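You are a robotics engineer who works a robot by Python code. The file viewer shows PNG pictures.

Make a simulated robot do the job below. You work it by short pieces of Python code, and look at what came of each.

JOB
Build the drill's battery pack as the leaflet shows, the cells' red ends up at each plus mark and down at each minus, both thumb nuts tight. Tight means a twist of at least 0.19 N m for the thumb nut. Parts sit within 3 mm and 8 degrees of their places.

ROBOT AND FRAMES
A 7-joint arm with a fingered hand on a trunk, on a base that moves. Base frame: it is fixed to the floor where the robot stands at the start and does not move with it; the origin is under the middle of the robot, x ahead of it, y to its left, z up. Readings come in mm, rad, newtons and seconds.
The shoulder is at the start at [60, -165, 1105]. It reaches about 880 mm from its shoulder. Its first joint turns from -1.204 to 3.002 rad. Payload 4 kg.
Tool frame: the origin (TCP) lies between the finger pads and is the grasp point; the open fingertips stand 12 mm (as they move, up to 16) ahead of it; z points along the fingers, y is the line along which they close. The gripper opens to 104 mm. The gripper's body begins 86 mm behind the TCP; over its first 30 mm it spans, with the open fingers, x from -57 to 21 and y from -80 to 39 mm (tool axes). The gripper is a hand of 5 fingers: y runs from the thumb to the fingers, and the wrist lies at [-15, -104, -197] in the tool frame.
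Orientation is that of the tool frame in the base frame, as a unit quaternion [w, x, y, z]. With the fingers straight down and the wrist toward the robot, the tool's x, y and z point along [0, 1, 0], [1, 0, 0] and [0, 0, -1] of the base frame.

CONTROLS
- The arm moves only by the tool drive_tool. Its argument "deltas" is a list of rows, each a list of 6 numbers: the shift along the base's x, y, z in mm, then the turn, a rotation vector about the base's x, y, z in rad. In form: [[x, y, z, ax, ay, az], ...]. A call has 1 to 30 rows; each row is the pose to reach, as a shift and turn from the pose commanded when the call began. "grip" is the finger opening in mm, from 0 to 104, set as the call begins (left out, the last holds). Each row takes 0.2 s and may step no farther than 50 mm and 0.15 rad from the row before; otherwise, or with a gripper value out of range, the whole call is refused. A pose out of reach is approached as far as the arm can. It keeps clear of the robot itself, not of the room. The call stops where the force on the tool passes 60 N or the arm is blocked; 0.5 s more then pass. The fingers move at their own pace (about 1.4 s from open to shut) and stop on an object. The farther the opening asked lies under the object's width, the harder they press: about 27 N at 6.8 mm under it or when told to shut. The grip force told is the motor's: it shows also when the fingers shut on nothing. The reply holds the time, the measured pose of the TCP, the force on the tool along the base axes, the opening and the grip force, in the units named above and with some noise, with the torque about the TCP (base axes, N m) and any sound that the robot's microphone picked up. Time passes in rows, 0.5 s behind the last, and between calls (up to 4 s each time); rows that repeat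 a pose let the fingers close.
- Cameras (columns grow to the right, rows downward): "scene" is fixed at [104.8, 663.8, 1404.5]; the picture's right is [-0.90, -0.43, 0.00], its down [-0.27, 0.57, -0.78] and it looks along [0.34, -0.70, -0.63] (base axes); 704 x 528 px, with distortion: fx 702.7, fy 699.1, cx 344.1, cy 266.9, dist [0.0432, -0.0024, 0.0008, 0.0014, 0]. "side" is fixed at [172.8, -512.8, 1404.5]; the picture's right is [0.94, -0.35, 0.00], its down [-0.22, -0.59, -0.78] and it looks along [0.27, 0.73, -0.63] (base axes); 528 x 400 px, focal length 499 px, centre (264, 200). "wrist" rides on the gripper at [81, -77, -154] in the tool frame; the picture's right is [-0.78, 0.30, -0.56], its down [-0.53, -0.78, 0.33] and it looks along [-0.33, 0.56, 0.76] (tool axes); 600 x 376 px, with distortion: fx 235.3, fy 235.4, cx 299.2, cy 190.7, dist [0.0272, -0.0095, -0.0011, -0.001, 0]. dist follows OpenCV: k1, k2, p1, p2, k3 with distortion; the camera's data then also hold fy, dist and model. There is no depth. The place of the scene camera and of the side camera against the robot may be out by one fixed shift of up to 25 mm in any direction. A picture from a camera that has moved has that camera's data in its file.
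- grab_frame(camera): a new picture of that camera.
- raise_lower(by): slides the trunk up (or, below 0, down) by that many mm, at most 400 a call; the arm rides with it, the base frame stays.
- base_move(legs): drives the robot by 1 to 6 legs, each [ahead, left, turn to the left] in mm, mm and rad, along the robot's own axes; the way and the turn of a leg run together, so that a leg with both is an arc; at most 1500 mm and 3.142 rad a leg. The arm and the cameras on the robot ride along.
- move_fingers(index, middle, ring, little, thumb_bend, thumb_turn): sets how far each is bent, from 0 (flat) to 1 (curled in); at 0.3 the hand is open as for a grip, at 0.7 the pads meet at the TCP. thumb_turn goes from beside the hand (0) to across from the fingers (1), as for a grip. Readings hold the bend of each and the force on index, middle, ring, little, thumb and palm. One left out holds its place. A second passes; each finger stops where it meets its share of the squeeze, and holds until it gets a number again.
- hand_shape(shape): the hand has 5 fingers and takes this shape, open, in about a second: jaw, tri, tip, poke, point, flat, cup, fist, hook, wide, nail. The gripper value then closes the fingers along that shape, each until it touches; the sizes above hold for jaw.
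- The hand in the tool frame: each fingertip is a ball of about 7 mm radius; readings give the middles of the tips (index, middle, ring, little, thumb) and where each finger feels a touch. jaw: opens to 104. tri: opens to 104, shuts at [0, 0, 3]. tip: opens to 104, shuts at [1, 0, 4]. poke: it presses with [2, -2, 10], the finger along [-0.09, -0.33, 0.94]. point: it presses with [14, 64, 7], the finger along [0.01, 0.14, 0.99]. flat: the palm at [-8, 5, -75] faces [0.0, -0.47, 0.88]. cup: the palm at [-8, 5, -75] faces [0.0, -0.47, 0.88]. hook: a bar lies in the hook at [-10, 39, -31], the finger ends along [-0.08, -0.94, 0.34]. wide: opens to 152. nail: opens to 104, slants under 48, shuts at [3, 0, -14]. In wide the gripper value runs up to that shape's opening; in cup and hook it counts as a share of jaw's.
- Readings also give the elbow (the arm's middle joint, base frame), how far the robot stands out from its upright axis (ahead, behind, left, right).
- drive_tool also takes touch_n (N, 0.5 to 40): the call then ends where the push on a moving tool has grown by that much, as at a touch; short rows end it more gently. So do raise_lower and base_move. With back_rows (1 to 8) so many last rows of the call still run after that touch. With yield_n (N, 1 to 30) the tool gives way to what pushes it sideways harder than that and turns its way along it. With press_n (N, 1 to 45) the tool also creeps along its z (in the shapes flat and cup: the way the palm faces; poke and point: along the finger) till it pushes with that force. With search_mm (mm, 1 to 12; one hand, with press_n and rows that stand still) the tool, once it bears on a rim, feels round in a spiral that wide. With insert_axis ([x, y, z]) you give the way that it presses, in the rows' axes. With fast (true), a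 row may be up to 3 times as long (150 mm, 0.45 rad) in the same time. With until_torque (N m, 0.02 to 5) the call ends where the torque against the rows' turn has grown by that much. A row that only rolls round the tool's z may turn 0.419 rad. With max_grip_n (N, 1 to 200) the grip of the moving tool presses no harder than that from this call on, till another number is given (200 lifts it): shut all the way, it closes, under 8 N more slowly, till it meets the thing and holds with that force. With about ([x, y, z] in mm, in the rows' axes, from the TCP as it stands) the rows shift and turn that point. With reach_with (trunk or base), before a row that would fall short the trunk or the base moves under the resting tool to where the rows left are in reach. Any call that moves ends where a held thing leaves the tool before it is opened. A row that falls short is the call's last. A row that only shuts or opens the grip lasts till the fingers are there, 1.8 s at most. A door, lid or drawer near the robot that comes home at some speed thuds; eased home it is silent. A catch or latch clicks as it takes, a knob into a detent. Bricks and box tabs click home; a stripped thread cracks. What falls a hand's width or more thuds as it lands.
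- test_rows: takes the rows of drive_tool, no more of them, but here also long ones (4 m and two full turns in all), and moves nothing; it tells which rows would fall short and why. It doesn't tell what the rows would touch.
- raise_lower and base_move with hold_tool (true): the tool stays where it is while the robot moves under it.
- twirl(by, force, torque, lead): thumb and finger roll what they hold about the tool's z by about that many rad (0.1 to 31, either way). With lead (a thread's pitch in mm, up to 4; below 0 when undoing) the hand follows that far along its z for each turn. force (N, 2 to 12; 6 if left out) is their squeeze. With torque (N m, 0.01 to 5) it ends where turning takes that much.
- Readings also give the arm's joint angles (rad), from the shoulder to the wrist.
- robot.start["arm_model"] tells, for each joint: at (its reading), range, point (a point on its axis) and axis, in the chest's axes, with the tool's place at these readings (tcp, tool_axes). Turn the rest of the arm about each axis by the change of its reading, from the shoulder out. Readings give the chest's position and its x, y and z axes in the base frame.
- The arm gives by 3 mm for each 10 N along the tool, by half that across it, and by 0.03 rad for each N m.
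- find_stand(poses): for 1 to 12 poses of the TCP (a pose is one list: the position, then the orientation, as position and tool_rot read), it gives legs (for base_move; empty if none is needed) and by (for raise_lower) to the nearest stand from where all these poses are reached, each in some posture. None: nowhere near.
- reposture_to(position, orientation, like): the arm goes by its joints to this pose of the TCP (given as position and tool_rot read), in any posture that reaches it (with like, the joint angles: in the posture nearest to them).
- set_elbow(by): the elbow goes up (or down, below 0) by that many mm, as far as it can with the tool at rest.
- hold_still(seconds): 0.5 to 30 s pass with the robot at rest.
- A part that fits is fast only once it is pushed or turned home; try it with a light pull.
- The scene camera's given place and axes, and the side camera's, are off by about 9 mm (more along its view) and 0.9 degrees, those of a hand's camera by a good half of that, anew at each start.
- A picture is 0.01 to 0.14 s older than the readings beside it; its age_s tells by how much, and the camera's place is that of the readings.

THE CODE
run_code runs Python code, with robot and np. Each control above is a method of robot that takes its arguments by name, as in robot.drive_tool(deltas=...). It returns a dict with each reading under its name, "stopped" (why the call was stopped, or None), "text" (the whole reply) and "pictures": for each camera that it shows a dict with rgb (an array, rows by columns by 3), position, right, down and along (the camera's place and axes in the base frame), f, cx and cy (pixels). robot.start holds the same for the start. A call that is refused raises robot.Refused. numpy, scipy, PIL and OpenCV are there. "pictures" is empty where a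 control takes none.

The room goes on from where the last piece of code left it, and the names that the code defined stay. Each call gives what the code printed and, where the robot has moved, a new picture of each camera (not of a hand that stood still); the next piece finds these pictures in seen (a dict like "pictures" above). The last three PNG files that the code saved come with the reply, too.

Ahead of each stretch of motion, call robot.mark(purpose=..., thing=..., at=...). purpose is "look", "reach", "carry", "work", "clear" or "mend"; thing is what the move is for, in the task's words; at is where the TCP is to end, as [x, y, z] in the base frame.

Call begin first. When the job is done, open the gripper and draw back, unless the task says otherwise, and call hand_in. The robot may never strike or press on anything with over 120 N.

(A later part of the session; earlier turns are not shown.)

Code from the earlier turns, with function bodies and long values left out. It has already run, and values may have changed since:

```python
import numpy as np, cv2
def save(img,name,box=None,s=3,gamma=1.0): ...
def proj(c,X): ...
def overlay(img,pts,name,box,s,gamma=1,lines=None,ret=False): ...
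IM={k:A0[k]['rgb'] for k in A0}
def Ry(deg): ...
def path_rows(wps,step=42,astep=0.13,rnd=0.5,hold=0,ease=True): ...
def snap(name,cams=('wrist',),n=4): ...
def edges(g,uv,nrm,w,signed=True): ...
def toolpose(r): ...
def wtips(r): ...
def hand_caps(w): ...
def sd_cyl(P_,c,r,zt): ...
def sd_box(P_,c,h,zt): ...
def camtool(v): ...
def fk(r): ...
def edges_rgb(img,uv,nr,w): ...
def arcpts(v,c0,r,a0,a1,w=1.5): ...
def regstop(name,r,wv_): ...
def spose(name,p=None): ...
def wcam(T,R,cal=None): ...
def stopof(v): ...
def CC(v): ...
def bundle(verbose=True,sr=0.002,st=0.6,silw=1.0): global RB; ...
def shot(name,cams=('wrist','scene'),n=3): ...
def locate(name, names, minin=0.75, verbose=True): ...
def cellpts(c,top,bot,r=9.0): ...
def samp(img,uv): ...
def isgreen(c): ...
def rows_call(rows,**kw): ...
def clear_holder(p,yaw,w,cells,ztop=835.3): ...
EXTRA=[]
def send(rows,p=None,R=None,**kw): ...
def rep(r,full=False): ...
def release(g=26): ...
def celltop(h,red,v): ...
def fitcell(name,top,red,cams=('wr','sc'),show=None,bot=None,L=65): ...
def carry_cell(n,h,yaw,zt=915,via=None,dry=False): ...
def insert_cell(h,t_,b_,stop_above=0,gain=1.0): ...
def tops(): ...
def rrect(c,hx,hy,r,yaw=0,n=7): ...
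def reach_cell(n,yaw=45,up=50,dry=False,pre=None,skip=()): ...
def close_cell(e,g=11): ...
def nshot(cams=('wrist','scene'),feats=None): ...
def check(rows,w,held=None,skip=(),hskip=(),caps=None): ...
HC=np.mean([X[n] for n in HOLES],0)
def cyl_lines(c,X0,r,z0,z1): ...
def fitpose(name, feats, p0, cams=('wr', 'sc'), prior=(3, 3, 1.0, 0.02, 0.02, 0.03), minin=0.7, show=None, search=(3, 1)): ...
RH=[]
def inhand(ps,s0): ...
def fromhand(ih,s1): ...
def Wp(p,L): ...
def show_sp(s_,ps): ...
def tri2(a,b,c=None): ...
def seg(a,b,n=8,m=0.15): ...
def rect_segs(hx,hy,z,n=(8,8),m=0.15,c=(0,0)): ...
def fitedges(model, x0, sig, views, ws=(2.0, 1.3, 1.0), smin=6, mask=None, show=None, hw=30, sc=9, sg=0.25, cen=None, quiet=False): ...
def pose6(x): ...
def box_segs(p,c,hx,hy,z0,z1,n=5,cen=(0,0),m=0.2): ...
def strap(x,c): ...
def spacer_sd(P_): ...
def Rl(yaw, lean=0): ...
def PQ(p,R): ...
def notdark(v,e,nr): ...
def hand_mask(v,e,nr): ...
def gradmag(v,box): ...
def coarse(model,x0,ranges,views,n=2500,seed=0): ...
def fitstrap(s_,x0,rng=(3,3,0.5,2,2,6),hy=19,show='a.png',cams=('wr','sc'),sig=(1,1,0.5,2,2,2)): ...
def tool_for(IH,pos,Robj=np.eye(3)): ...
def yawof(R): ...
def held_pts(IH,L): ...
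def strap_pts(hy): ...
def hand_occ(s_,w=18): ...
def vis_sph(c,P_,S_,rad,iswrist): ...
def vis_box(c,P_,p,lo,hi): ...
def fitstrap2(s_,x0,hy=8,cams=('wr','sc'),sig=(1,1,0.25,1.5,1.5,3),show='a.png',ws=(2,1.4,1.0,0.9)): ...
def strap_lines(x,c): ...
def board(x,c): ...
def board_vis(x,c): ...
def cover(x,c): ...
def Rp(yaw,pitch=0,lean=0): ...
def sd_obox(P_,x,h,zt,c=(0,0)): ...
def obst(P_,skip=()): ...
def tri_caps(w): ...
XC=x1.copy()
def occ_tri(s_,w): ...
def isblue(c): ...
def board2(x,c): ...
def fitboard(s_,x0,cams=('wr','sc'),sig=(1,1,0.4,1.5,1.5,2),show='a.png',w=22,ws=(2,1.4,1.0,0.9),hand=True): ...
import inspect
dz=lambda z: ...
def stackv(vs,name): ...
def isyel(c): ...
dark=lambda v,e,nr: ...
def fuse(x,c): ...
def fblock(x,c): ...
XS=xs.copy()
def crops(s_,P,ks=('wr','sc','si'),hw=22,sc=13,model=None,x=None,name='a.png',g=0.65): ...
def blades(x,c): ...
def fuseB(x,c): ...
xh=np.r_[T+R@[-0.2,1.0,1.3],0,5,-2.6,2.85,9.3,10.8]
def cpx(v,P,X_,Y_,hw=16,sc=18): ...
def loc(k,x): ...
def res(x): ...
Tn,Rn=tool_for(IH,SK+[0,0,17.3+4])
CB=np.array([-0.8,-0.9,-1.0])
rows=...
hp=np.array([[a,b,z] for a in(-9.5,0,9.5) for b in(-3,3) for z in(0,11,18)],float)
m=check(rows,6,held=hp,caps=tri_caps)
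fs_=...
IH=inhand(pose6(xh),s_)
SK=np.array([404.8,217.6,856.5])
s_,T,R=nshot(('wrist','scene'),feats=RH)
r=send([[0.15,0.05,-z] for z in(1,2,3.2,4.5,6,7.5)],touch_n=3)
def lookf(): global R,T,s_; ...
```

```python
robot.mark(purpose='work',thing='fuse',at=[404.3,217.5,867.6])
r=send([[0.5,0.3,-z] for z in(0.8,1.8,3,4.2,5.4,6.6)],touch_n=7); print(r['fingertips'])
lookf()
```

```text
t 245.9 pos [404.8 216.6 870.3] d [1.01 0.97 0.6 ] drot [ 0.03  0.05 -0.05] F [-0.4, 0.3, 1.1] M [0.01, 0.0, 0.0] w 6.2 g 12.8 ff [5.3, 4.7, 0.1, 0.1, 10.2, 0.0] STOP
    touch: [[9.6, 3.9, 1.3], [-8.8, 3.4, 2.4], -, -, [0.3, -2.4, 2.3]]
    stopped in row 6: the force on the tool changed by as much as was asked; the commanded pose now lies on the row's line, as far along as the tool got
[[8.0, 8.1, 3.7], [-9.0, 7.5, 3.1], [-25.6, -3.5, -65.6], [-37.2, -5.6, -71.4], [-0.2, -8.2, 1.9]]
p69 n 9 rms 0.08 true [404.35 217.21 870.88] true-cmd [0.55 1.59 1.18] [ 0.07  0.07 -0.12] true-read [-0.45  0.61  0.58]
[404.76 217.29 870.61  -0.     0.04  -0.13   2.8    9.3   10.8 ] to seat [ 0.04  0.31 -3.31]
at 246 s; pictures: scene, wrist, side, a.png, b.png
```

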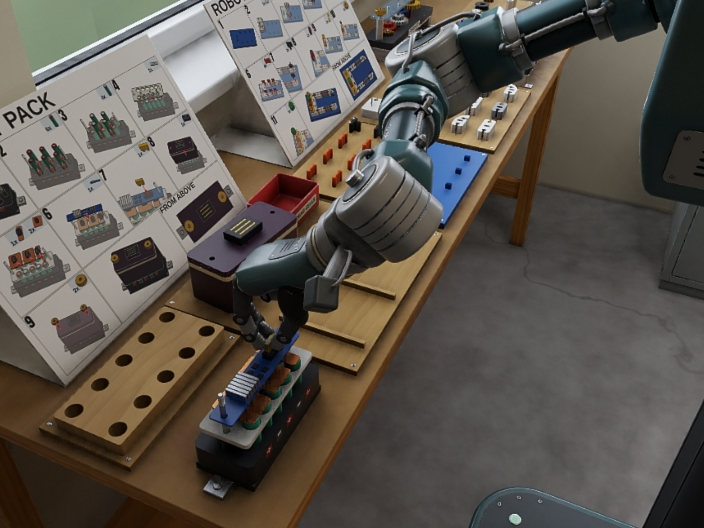

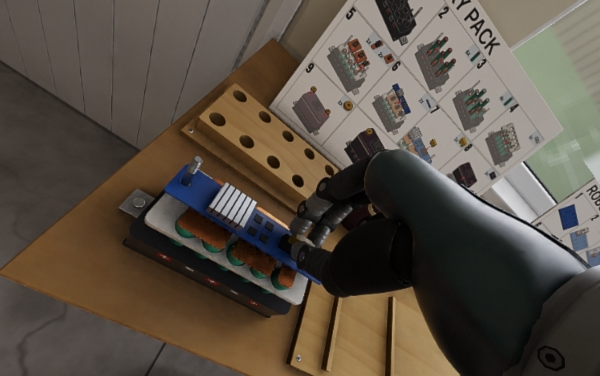

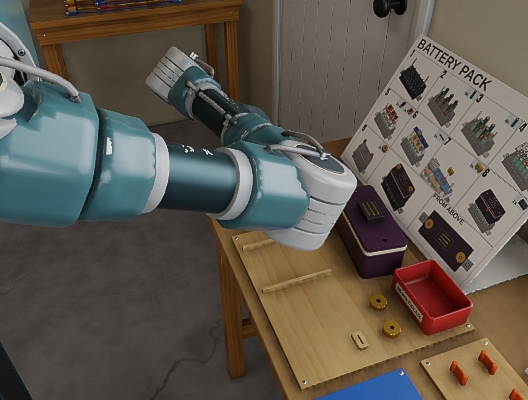

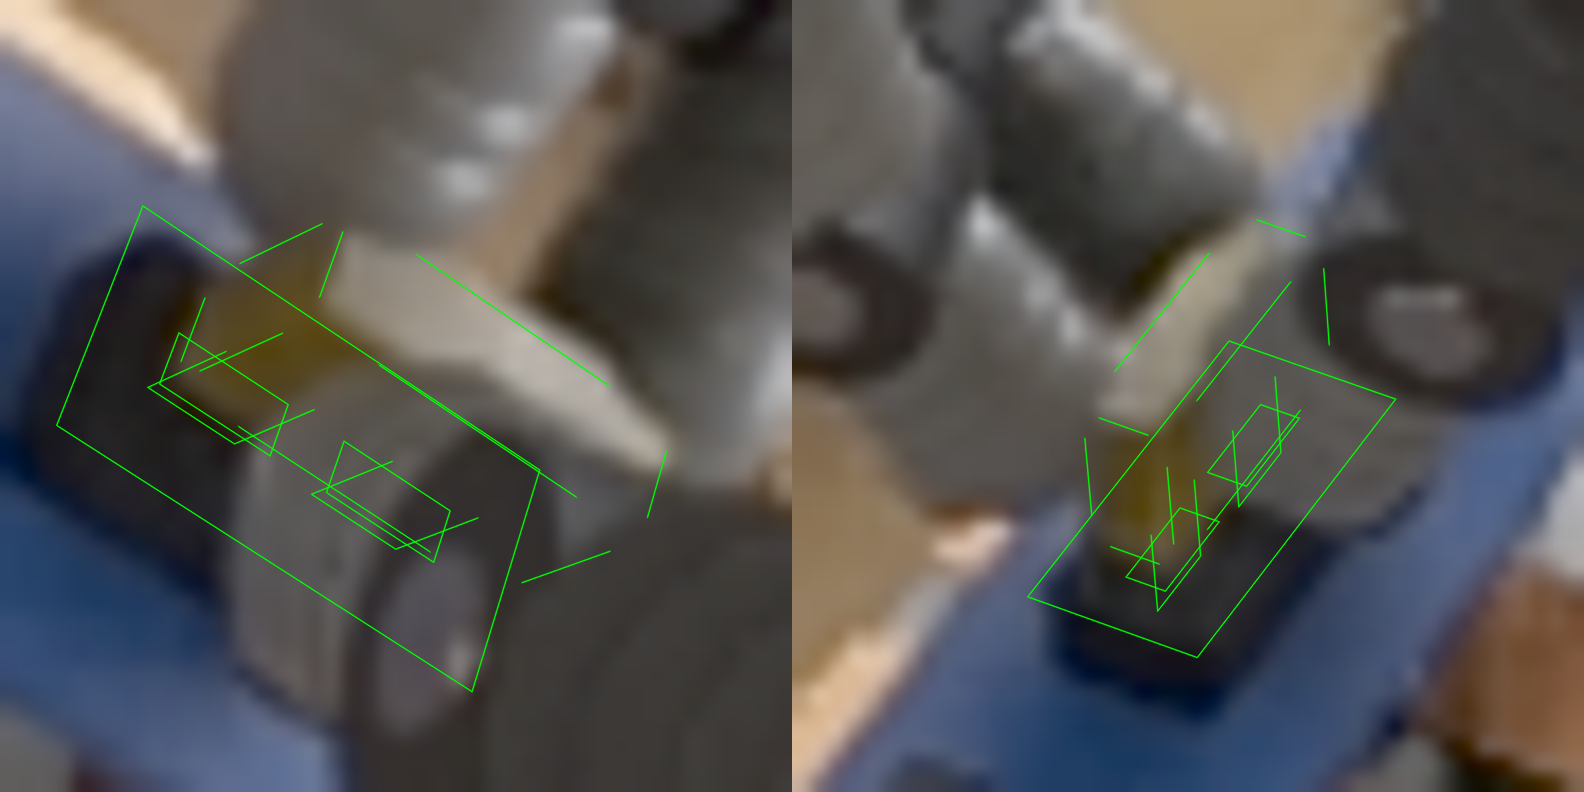

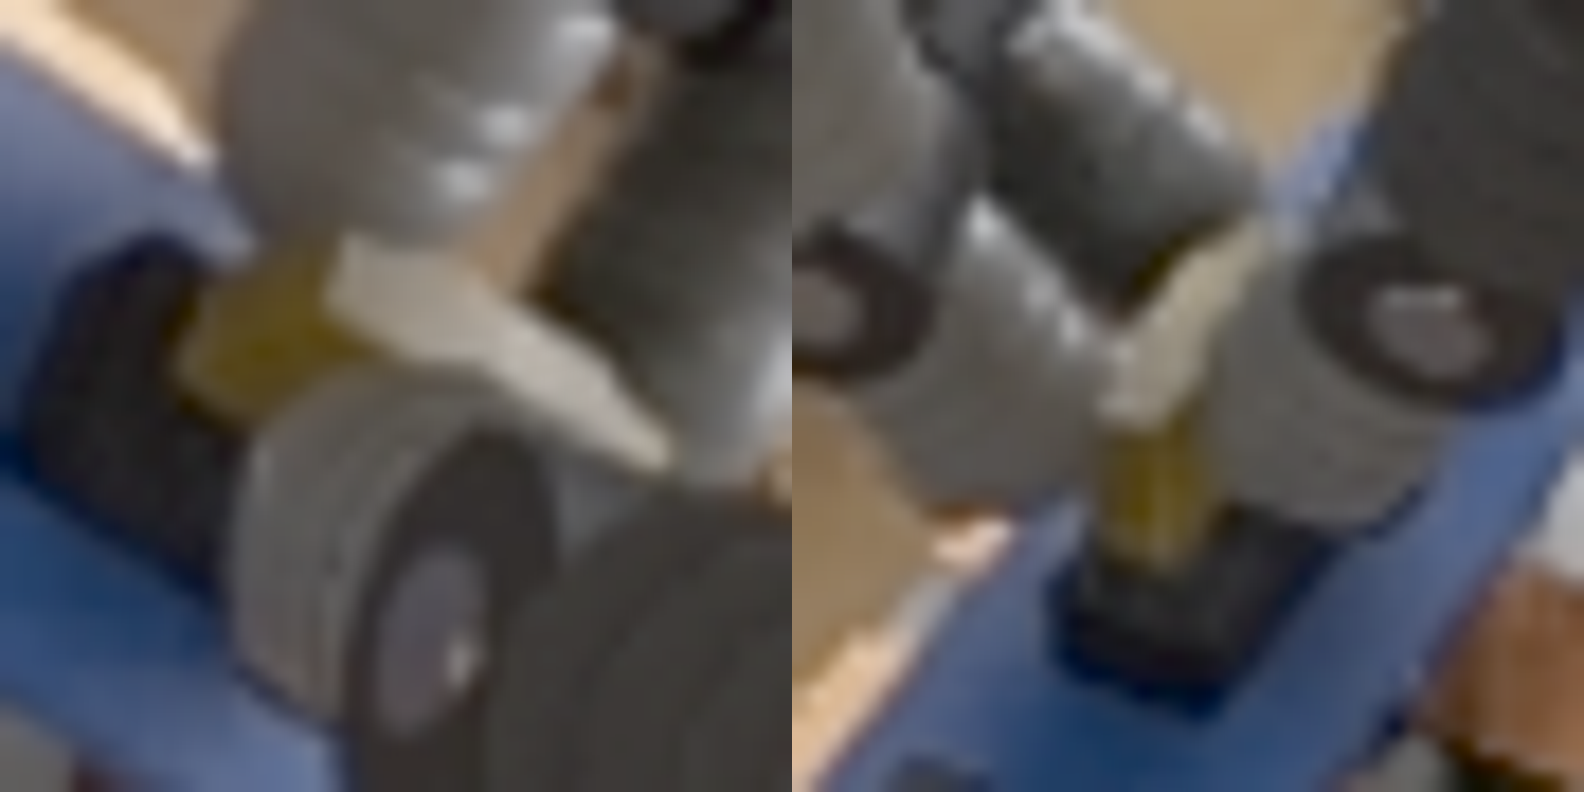

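```python
r=send([[0,0.2,-z] for z in(1.5,3,4.5,6,7.5,9)],touch_n=14); print(r['fingertips'])
lookf()
```

```text
t 247.5 pos [405.5 215.5 865.2] d [ 1.71 -0.33  4.5 ] drot [ 0.28 -0.19 -0.11] F [-0.2, 0.2, 9.7] M [0.03, -0.02, 0.0] w 6.4 g 13.4 ff [5.7, 5.9, 0.0, 0.0, 12.2, 0.0] 
    touch: [[8.9, 3.7, 2.0], [-8.5, 3.1, 3.4], -, -, [0.2, -2.9, 2.6]]
    heard: snap
[[8.0, 8.1, 3.7], [-9.0, 7.5, 3.1], [-25.6, -3.5, -65.6], [-37.2, -5.6, -71.4], [-0.2, -8.2, 1.9]]
p70 n 9 rms 0.07 true [404.24 217.55 866.42] true-cmd [0.45 1.72 5.73] [ 0.28 -0.17 -0.16] true-read [-1.26  2.05  1.22]
[404.65 217.63 866.16   0.21  -0.21  -0.16   2.8    9.3   10.8 ] to seat [ 0.15 -0.03  1.14]
at 247 s; pictures: scene, wrist, side, a.png, b.png
```

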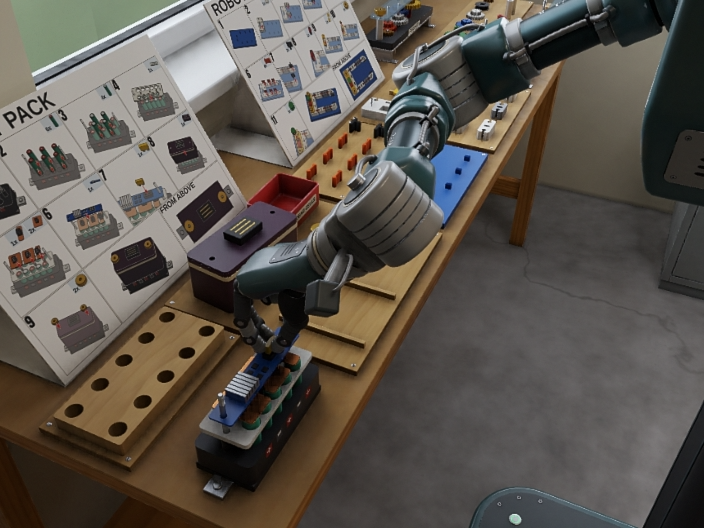

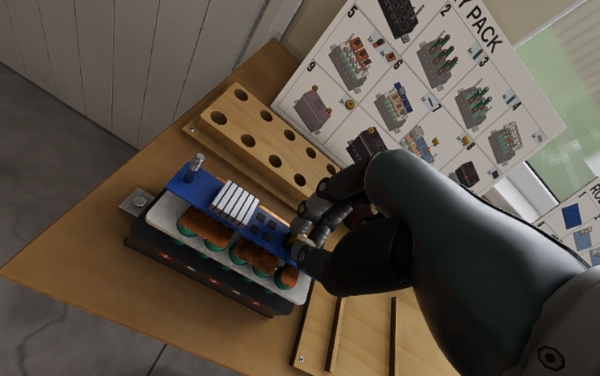

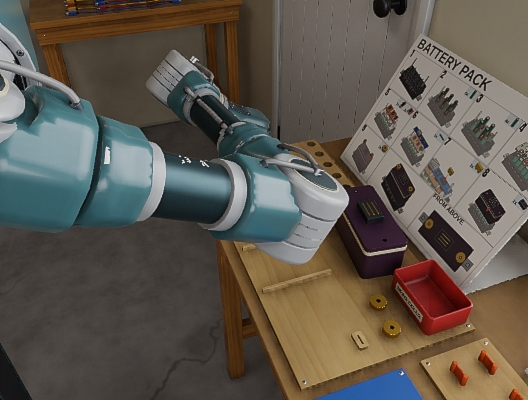

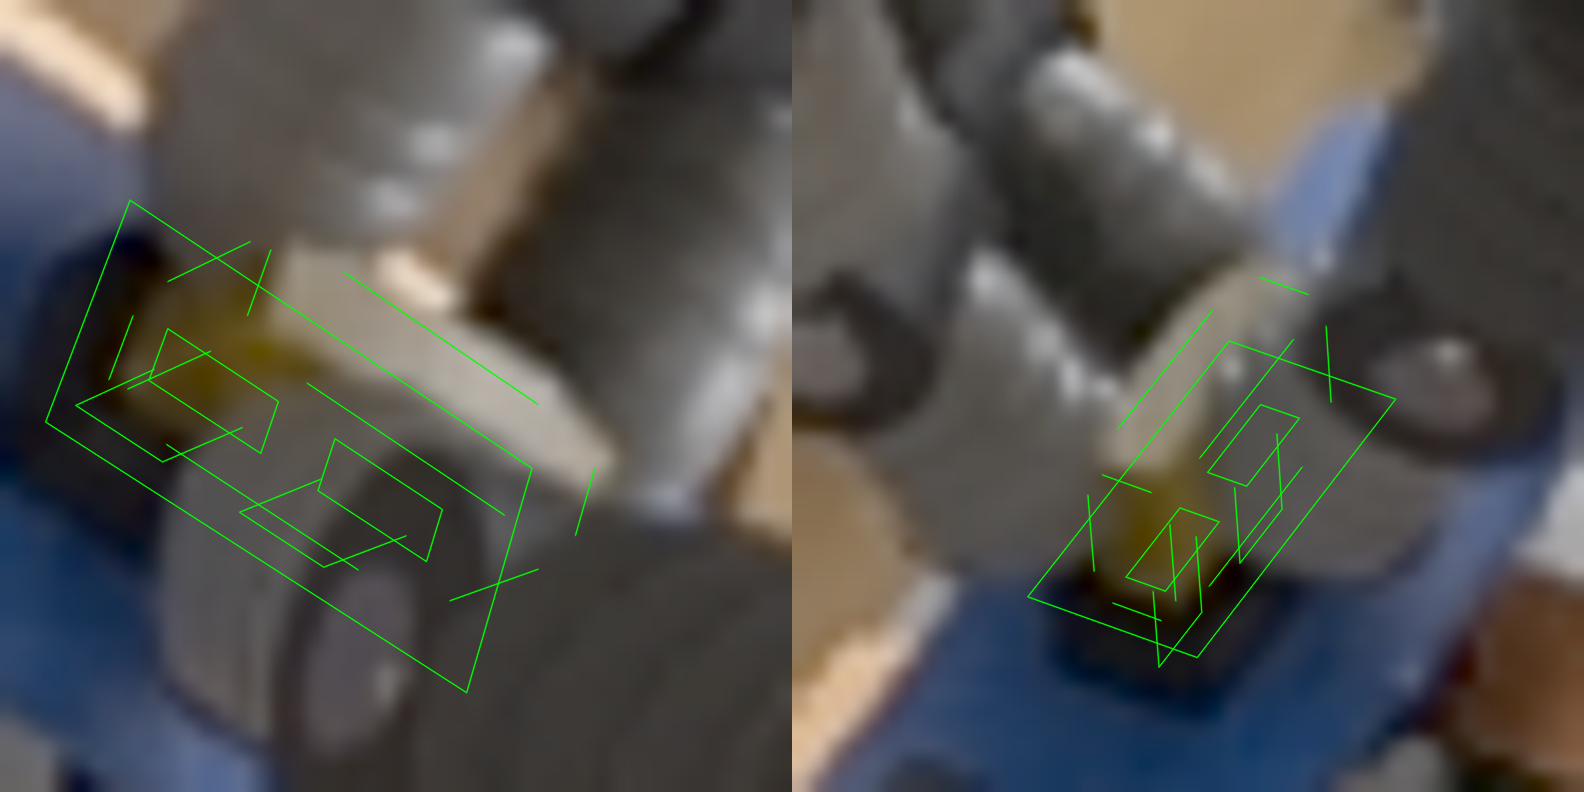

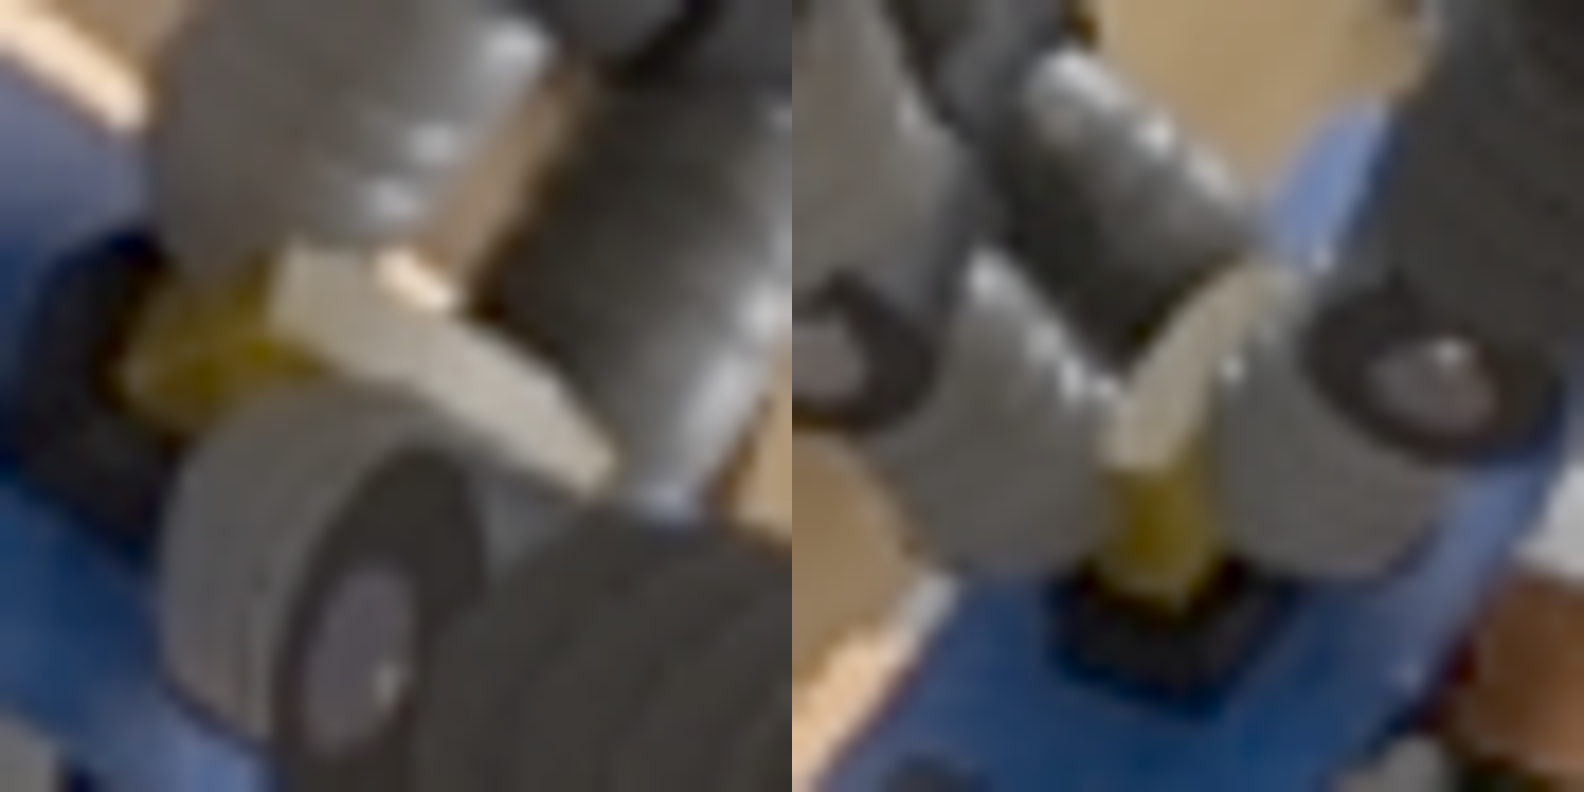

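```python
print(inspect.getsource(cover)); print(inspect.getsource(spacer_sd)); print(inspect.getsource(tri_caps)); print(XC)
c=CC('p58wr'); p=pose6(XC)
L=[proj(c,Wp(p,np.vstack([seg([-35.8,70,-z],[-35.8,-70,-z],20,0)]))) for z in(0,5,10,15,20,71)]
overlay(IM['p58wr'],None,'a.png',(40,0,290,160),6,0.6,L)
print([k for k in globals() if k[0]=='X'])
```

```text
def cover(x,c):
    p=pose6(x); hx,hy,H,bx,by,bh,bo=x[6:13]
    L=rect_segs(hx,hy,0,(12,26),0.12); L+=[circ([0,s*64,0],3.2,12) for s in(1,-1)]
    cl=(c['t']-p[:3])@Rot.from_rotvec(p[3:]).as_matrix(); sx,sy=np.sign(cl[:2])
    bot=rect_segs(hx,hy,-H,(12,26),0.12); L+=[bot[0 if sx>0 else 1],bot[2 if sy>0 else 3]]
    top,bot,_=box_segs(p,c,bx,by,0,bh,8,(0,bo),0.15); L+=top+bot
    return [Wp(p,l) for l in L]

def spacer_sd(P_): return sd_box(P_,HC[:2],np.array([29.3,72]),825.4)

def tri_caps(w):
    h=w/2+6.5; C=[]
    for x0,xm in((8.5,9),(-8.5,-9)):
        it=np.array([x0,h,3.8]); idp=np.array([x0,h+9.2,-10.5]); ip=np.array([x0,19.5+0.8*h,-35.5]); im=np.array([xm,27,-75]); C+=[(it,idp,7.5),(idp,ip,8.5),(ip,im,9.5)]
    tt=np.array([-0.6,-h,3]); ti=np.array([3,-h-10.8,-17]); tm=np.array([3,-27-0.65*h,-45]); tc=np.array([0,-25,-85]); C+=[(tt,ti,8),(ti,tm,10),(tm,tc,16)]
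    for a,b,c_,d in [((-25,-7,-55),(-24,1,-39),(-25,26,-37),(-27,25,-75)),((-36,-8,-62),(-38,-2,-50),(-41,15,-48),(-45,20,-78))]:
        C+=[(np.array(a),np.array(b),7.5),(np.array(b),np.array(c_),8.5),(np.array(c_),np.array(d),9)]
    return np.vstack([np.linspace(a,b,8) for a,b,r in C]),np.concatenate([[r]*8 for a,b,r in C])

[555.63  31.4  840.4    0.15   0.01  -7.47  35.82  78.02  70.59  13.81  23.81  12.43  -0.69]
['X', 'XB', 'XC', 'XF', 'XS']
at 247 s; pictures: a.png
```

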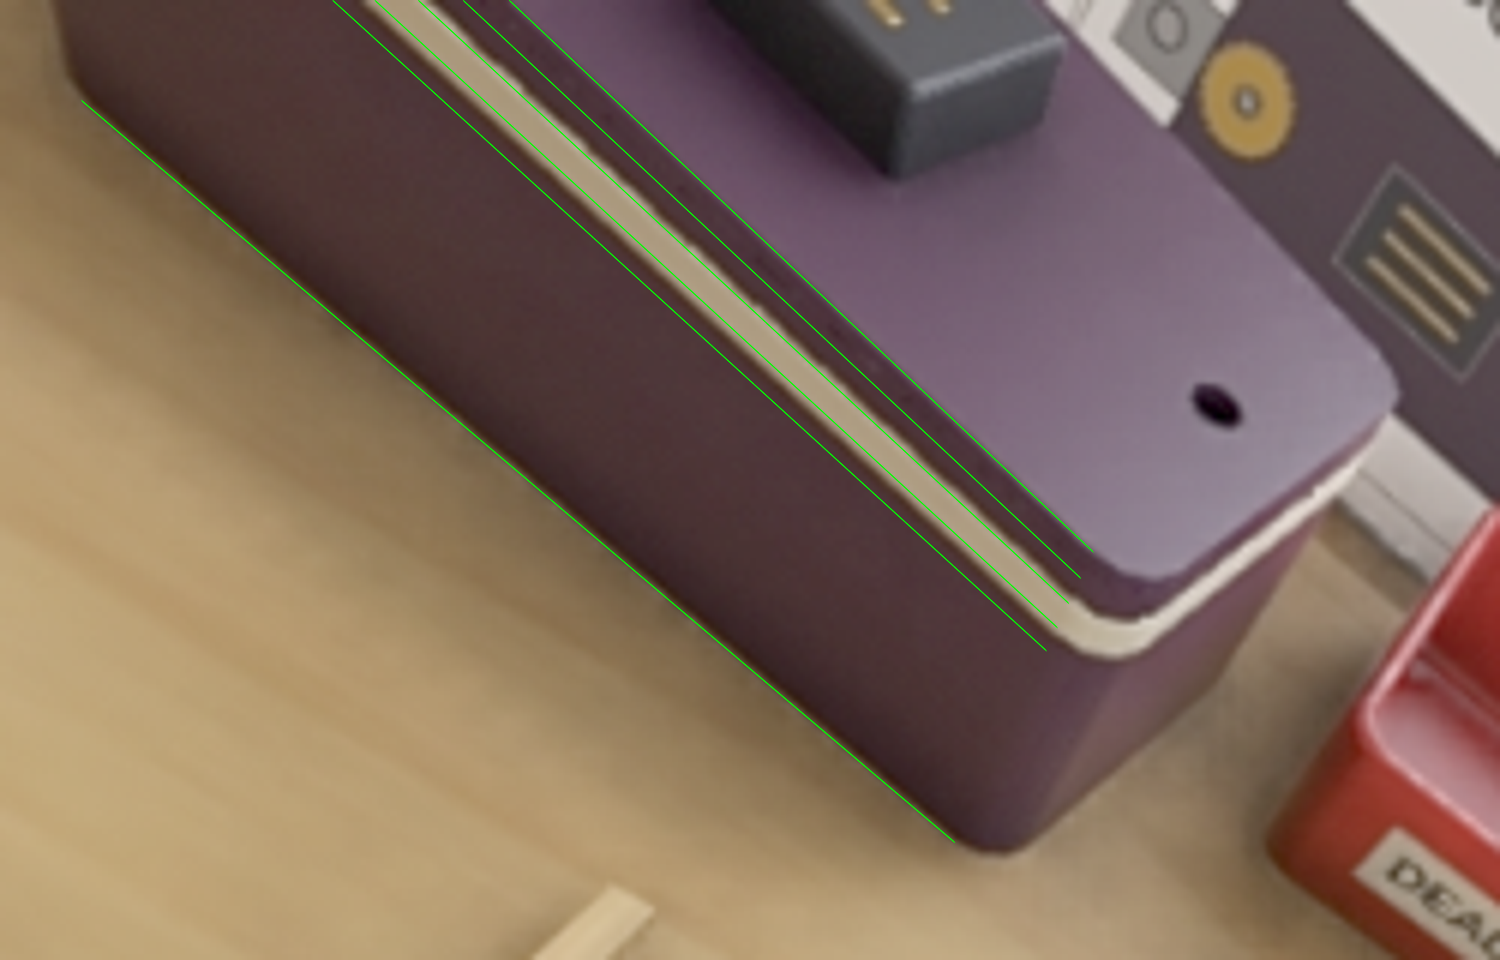

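```python
EXTRA.append(('fuse',lambda P_:sd_box(P_,SK[:2],np.array([3,9.5]),867.4)))
robot.mark(purpose='clear',thing='fuse',at=[404,217.5,908])
r=send([dz(2.5),dz(4.7)])
r=send([dz(0.3),dz(4),dz(16),dz(30),dz(42)],grip=16)
CB=np.array([-0.9,-1.3,-1.0])
Rg=Ry(XC[5]); Tg=np.array([XC[0],XC[1],831.2])-Rg@[-0.2,-0.8,0]
robot.mark(purpose='reach',thing='cover',at=Tg.round(1).tolist())
rows,p_,R_=path_rows([(np.array([470,140,915.]),Ry(-2)),(np.r_[Tg[:2]+CB[:2],890],Rg),(np.r_[Tg[:2]+CB[:2],862],Rg,22),(Tg+CB,Rg,14)])
m=check(rows,94,caps=tri_caps); tr=robot.test_rows(deltas=rows.round(4).tolist())['text']; print(tr)
if m>3 and tr.startswith('every row'):
    r=send(rows,grip=94); print(r['fingertips'])
    s_,T,R=nshot(('wrist','scene','side'),feats=['nut1','nut2','covL','covR']+RH); print(T-Tg)
    save(IM[s_+'wr'],'a.png',None,2,0.8); save(IM[s_+'sc'],'b.png',(190,300,330,480),6,0.8)
```

```text
t 248.1 pos [405.4 217.3 867.6] d [1.61 1.47 2.2 ] drot [ 0.11 -0.03 -0.04] F [0.1, 0.4, 3.3] M [-0.03, -0.01, -0.03] w 6.1 g 12.9 ff [5.5, 5.0, 0.0, 0.1, 10.6, 0.1] 
    touch: [[9.3, 3.6, 2.7], [-8.7, 3.3, 2.1], -, -, [0.1, -3.4, 2.6]]
t 250.3 pos [404.  217.  907.8] d [0.21 1.17 0.4 ] drot [ 0.03  0.05 -0.05] F [-0.1, 0.9, 0.5] M [-0.01, 0.01, 0.01] w 16.4 g 0.1 ff [0.0, 0.0, 0.0, 0.0, 0.0, 0.0] 
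rows 11 clear [('cover', 7.7, 11.0), ('sR', 25.0, 2.0), ('fuse', 42.5, 1.4), ('board', 49.0, 1.4), ('leaflet', 51.4, 11.0)]
every row is in reach
fingertips at the last pose, as now bent (base frame): [[573.0, 38.0, 827.0], [571.0, 21.0, 827.0], [547.0, 7.0, 887.0], [544.0, -4.0, 893.0], [541.0, 33.0, 829.0]]
t 253.6 pos [555.   31.7 830.6] d [-0.55  1.5   0.4 ] drot [-0.09 -0.08  0.01] F [0.7, -0.6, 0.2] M [0.02, 0.0, 0.01] w 95.1 g 0.1 ff [0.0, 0.1, 0.0, 0.1, 0.0, 0.0] 
[[9.2, 54.8, 4.2], [-8.2, 53.6, 3.5], [-24.9, -7.0, -56.3], [-36.8, -7.8, -62.1], [0.4, -55.8, 3.7]]
p71 n 6 rms 0.09 true [555.66  32.07 831.04] true-cmd [0.1  1.87 0.84] [ 0.08 -0.17 -0.03] true-read [0.66 0.37 0.44]
[-0.8   0.57 -0.16]
at 254 s; pictures: scene, wrist, side, a.png, b.png
```

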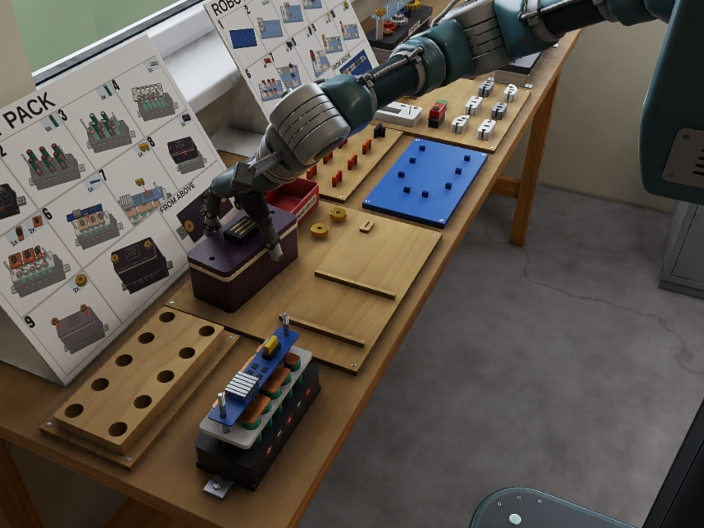

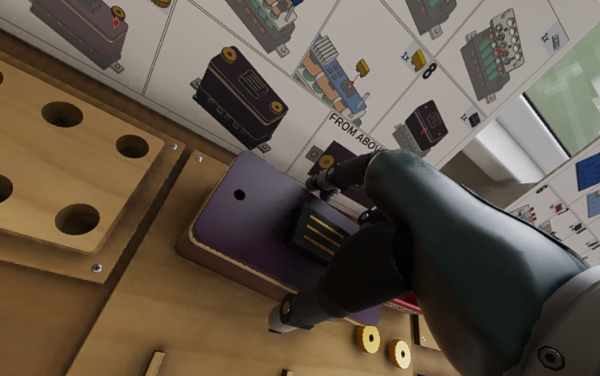

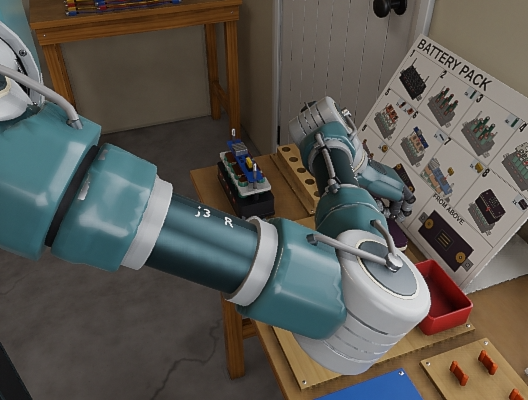

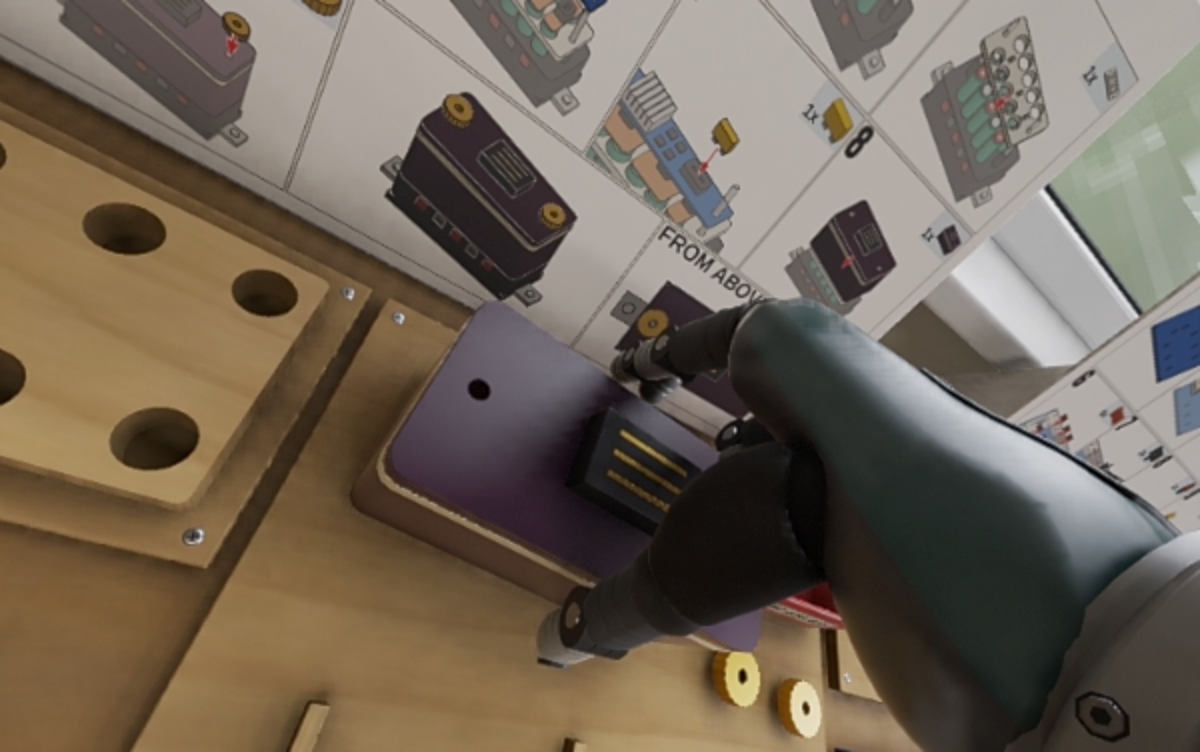

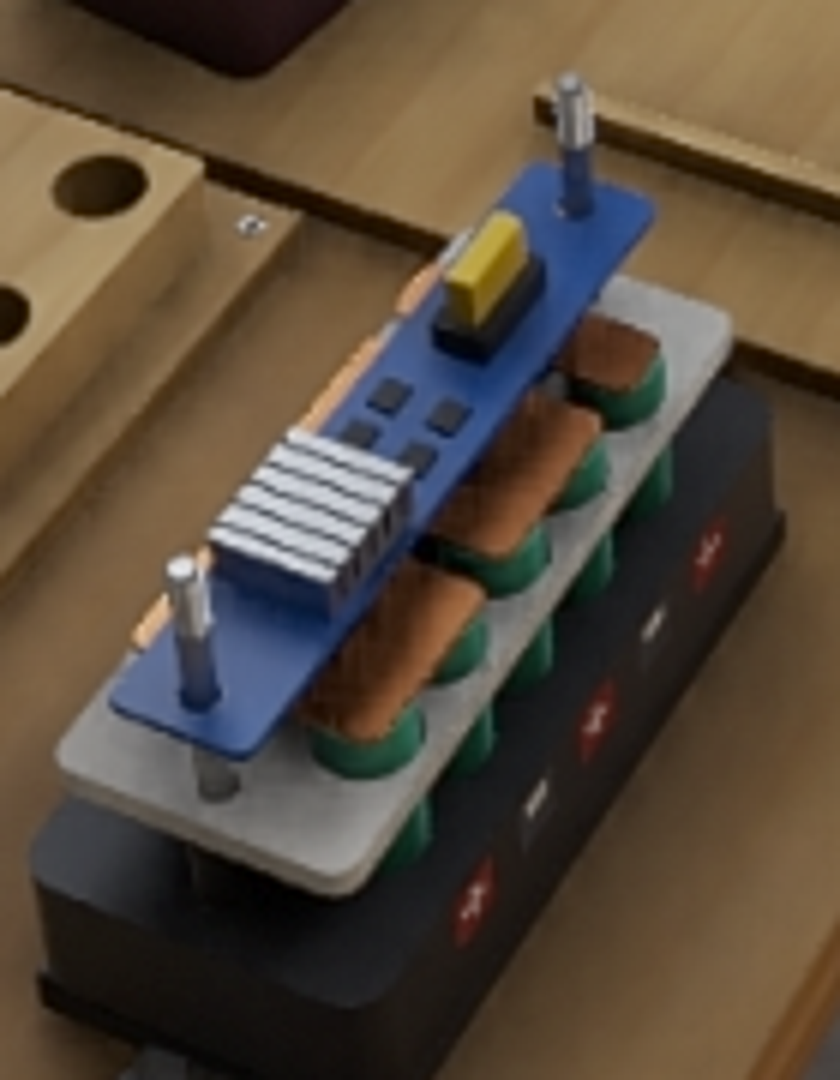

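```python
xq=fitedges(fuse,np.r_[SK+[0,0,10.8],0,0,0,2.85,9.2,10.5],[1,1,1,2,2,3,0,0,0],[s_+'sc',s_+'si'],ws=(1.5,1,0.9),show='b.png',hw=22,sc=14)
xs=fitboard(s_,XS,cams=('sc','si'),sig=(0.3,0.3,0.5,0.5,0.7,0.3),hand=False,show=None,ws=(1.3,1,0.9))
save(IM[s_+'wr'],'a.png',(20,0,480,165),4,0.7)
```

```text
fit [404.99 217.54 867.44  -0.65   0.81  -0.71   2.85   9.2   10.5 ] n {'p71sc': 50, 'p71si': 50} med 0.53
fit [404.66 249.16 849.61   0.11  -0.97  -0.39  13.57  71.77  28.03  11.86  13.88  10.52 -31.61   5.81  11.95   7.08   4.86   1.38   3.22] n {'p71sc': 212, 'p71si': 197} med 0.95
L [[-0.73  0.45 32.25]] R [[ 0.15  0.45 32.5 ]]
at 254 s; pictures: b.png, a.png
```

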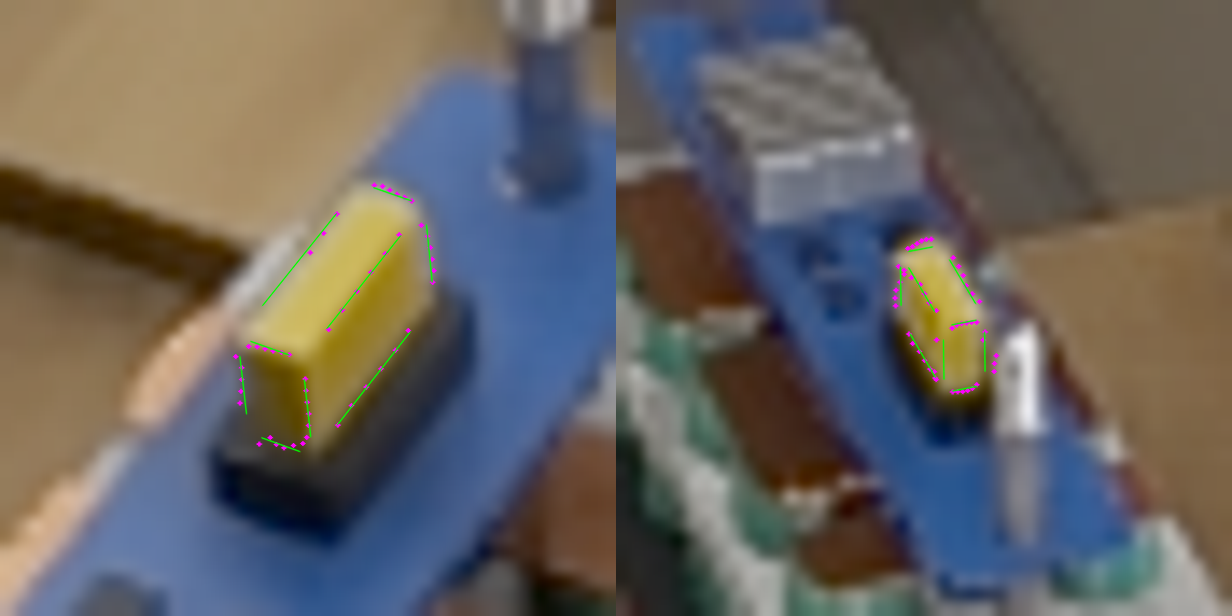

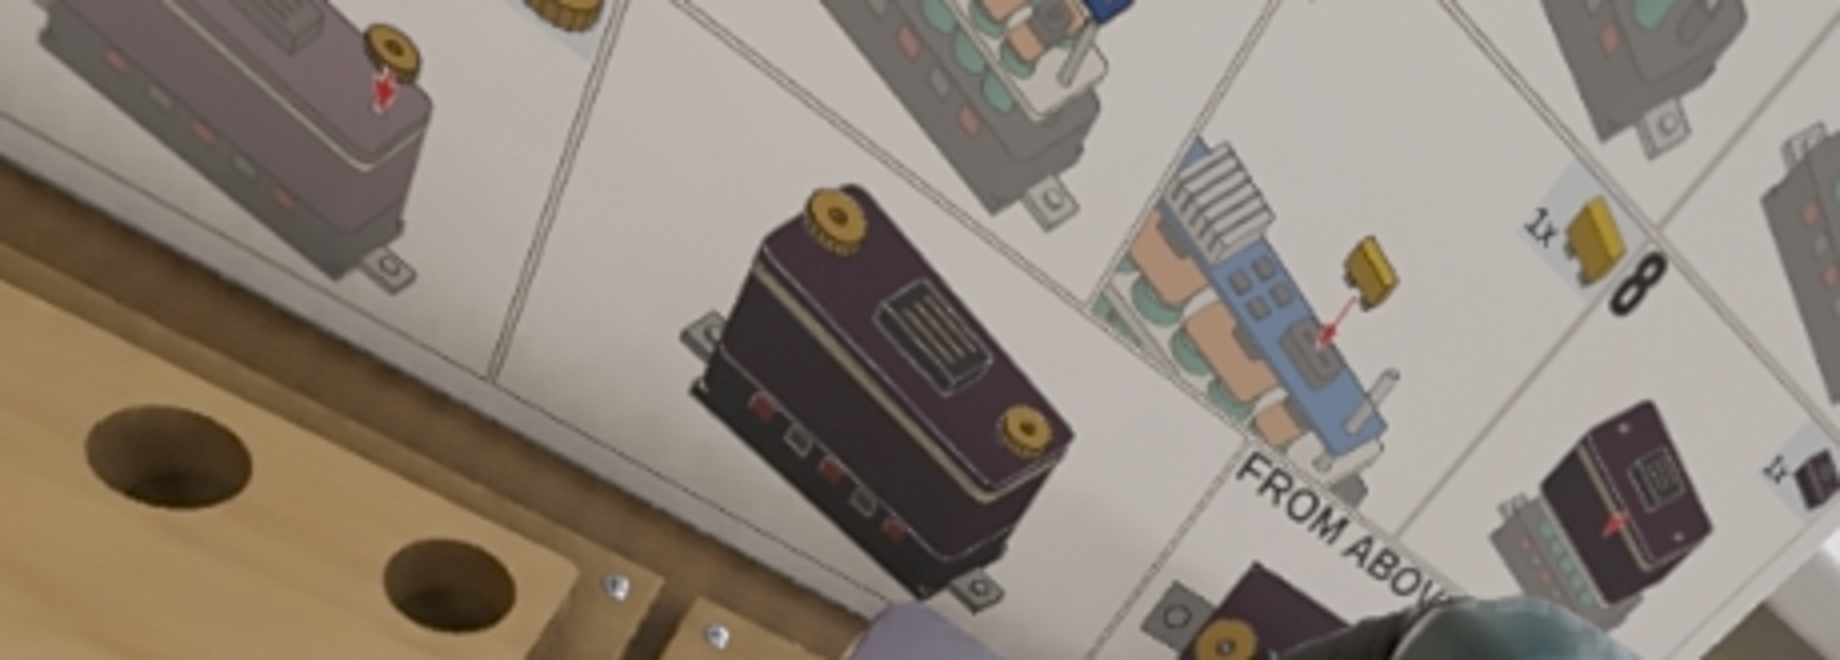

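```python
r=send([[0]*6]*4,grip=0,max_grip_n=16); print(r['fingertips'])
s_,T,R=nshot(('wrist','scene'),feats=['nut1','nut2']+RH)
def fitcover(s_,x0,sig=(1.5,1.5,1,1.5,1.5,1.5),cams=('wr','sc'),w=70,show='a.png',ws=(2,1.4,1,0.9),hand=True,hw=120,sc=4):
    x=np.r_[x0[:6],XC[6:]]; vs=[s_+k for k in cams]; M={}
    for v in vs:
        c=CC(v); P_=np.vstack(cover(x,c)); M[v]=vis_sph(c,P_,*occ_tri(s_,w),v.endswith('wr')) if hand else np.ones(len(P_),bool)
    x=fitedges(cover,x,np.r_[sig,np.zeros(7)],vs,ws=ws,show=show,hw=hw,sc=sc,mask=lambda v,e,nr:M[v],smin=4); p=pose6(x)
    print('L',HC+[0,64,80]-Wp(p,[0,64,-2.5]),'R',HC+[0,-64,80]-Wp(p,[0,-64,-2.5]),'rim centre',Wp(p,[0,0,-71])-HC); return x
xc=fitcover(s_,XC)
```

```text
t 255.7 pos [554.9  31.7 830.5] d [-0.65  1.5   0.3 ] drot [-0.09 -0.08  0.01] F [-0.8, -0.1, 0.0] M [0.01, -0.01, 0.04] w 66.4 g 15.6 ff [7.2, 6.6, 0.1, 0.1, 14.0, 0.1] 
    mean force: [0.3, 0.21, -0.07]
    touch: [[7.6, 36.5, 4.4], [-9.0, 36.5, 3.2], -, -, [0.1, -35.3, 2.7]]
[[8.0, 40.2, 3.5], [-9.2, 40.4, 4.2], [-24.9, -7.1, -58.2], [-35.8, -7.9, -65.3], [-0.2, -41.4, 3.1]]
p72 n 5 rms 0.09 true [555.65  32.14 830.95] true-cmd [0.1  1.94 0.75] [ 0.08 -0.11 -0.04] true-read [0.75 0.44 0.45]
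fit [555.35  31.67 840.68  -0.21  -0.02  -7.7   35.82  78.02  70.59  13.81  23.81  12.43  -0.69] n {'p72wr': 111, 'p72sc': 143} med 0.54
L [[-159.52  218.53   42.44]] R [[-142.38  217.37   41.97]] rim centre [[ 150.95 -218.2   -30.71]]
at 256 s; pictures: scene, wrist, side, a.png
```

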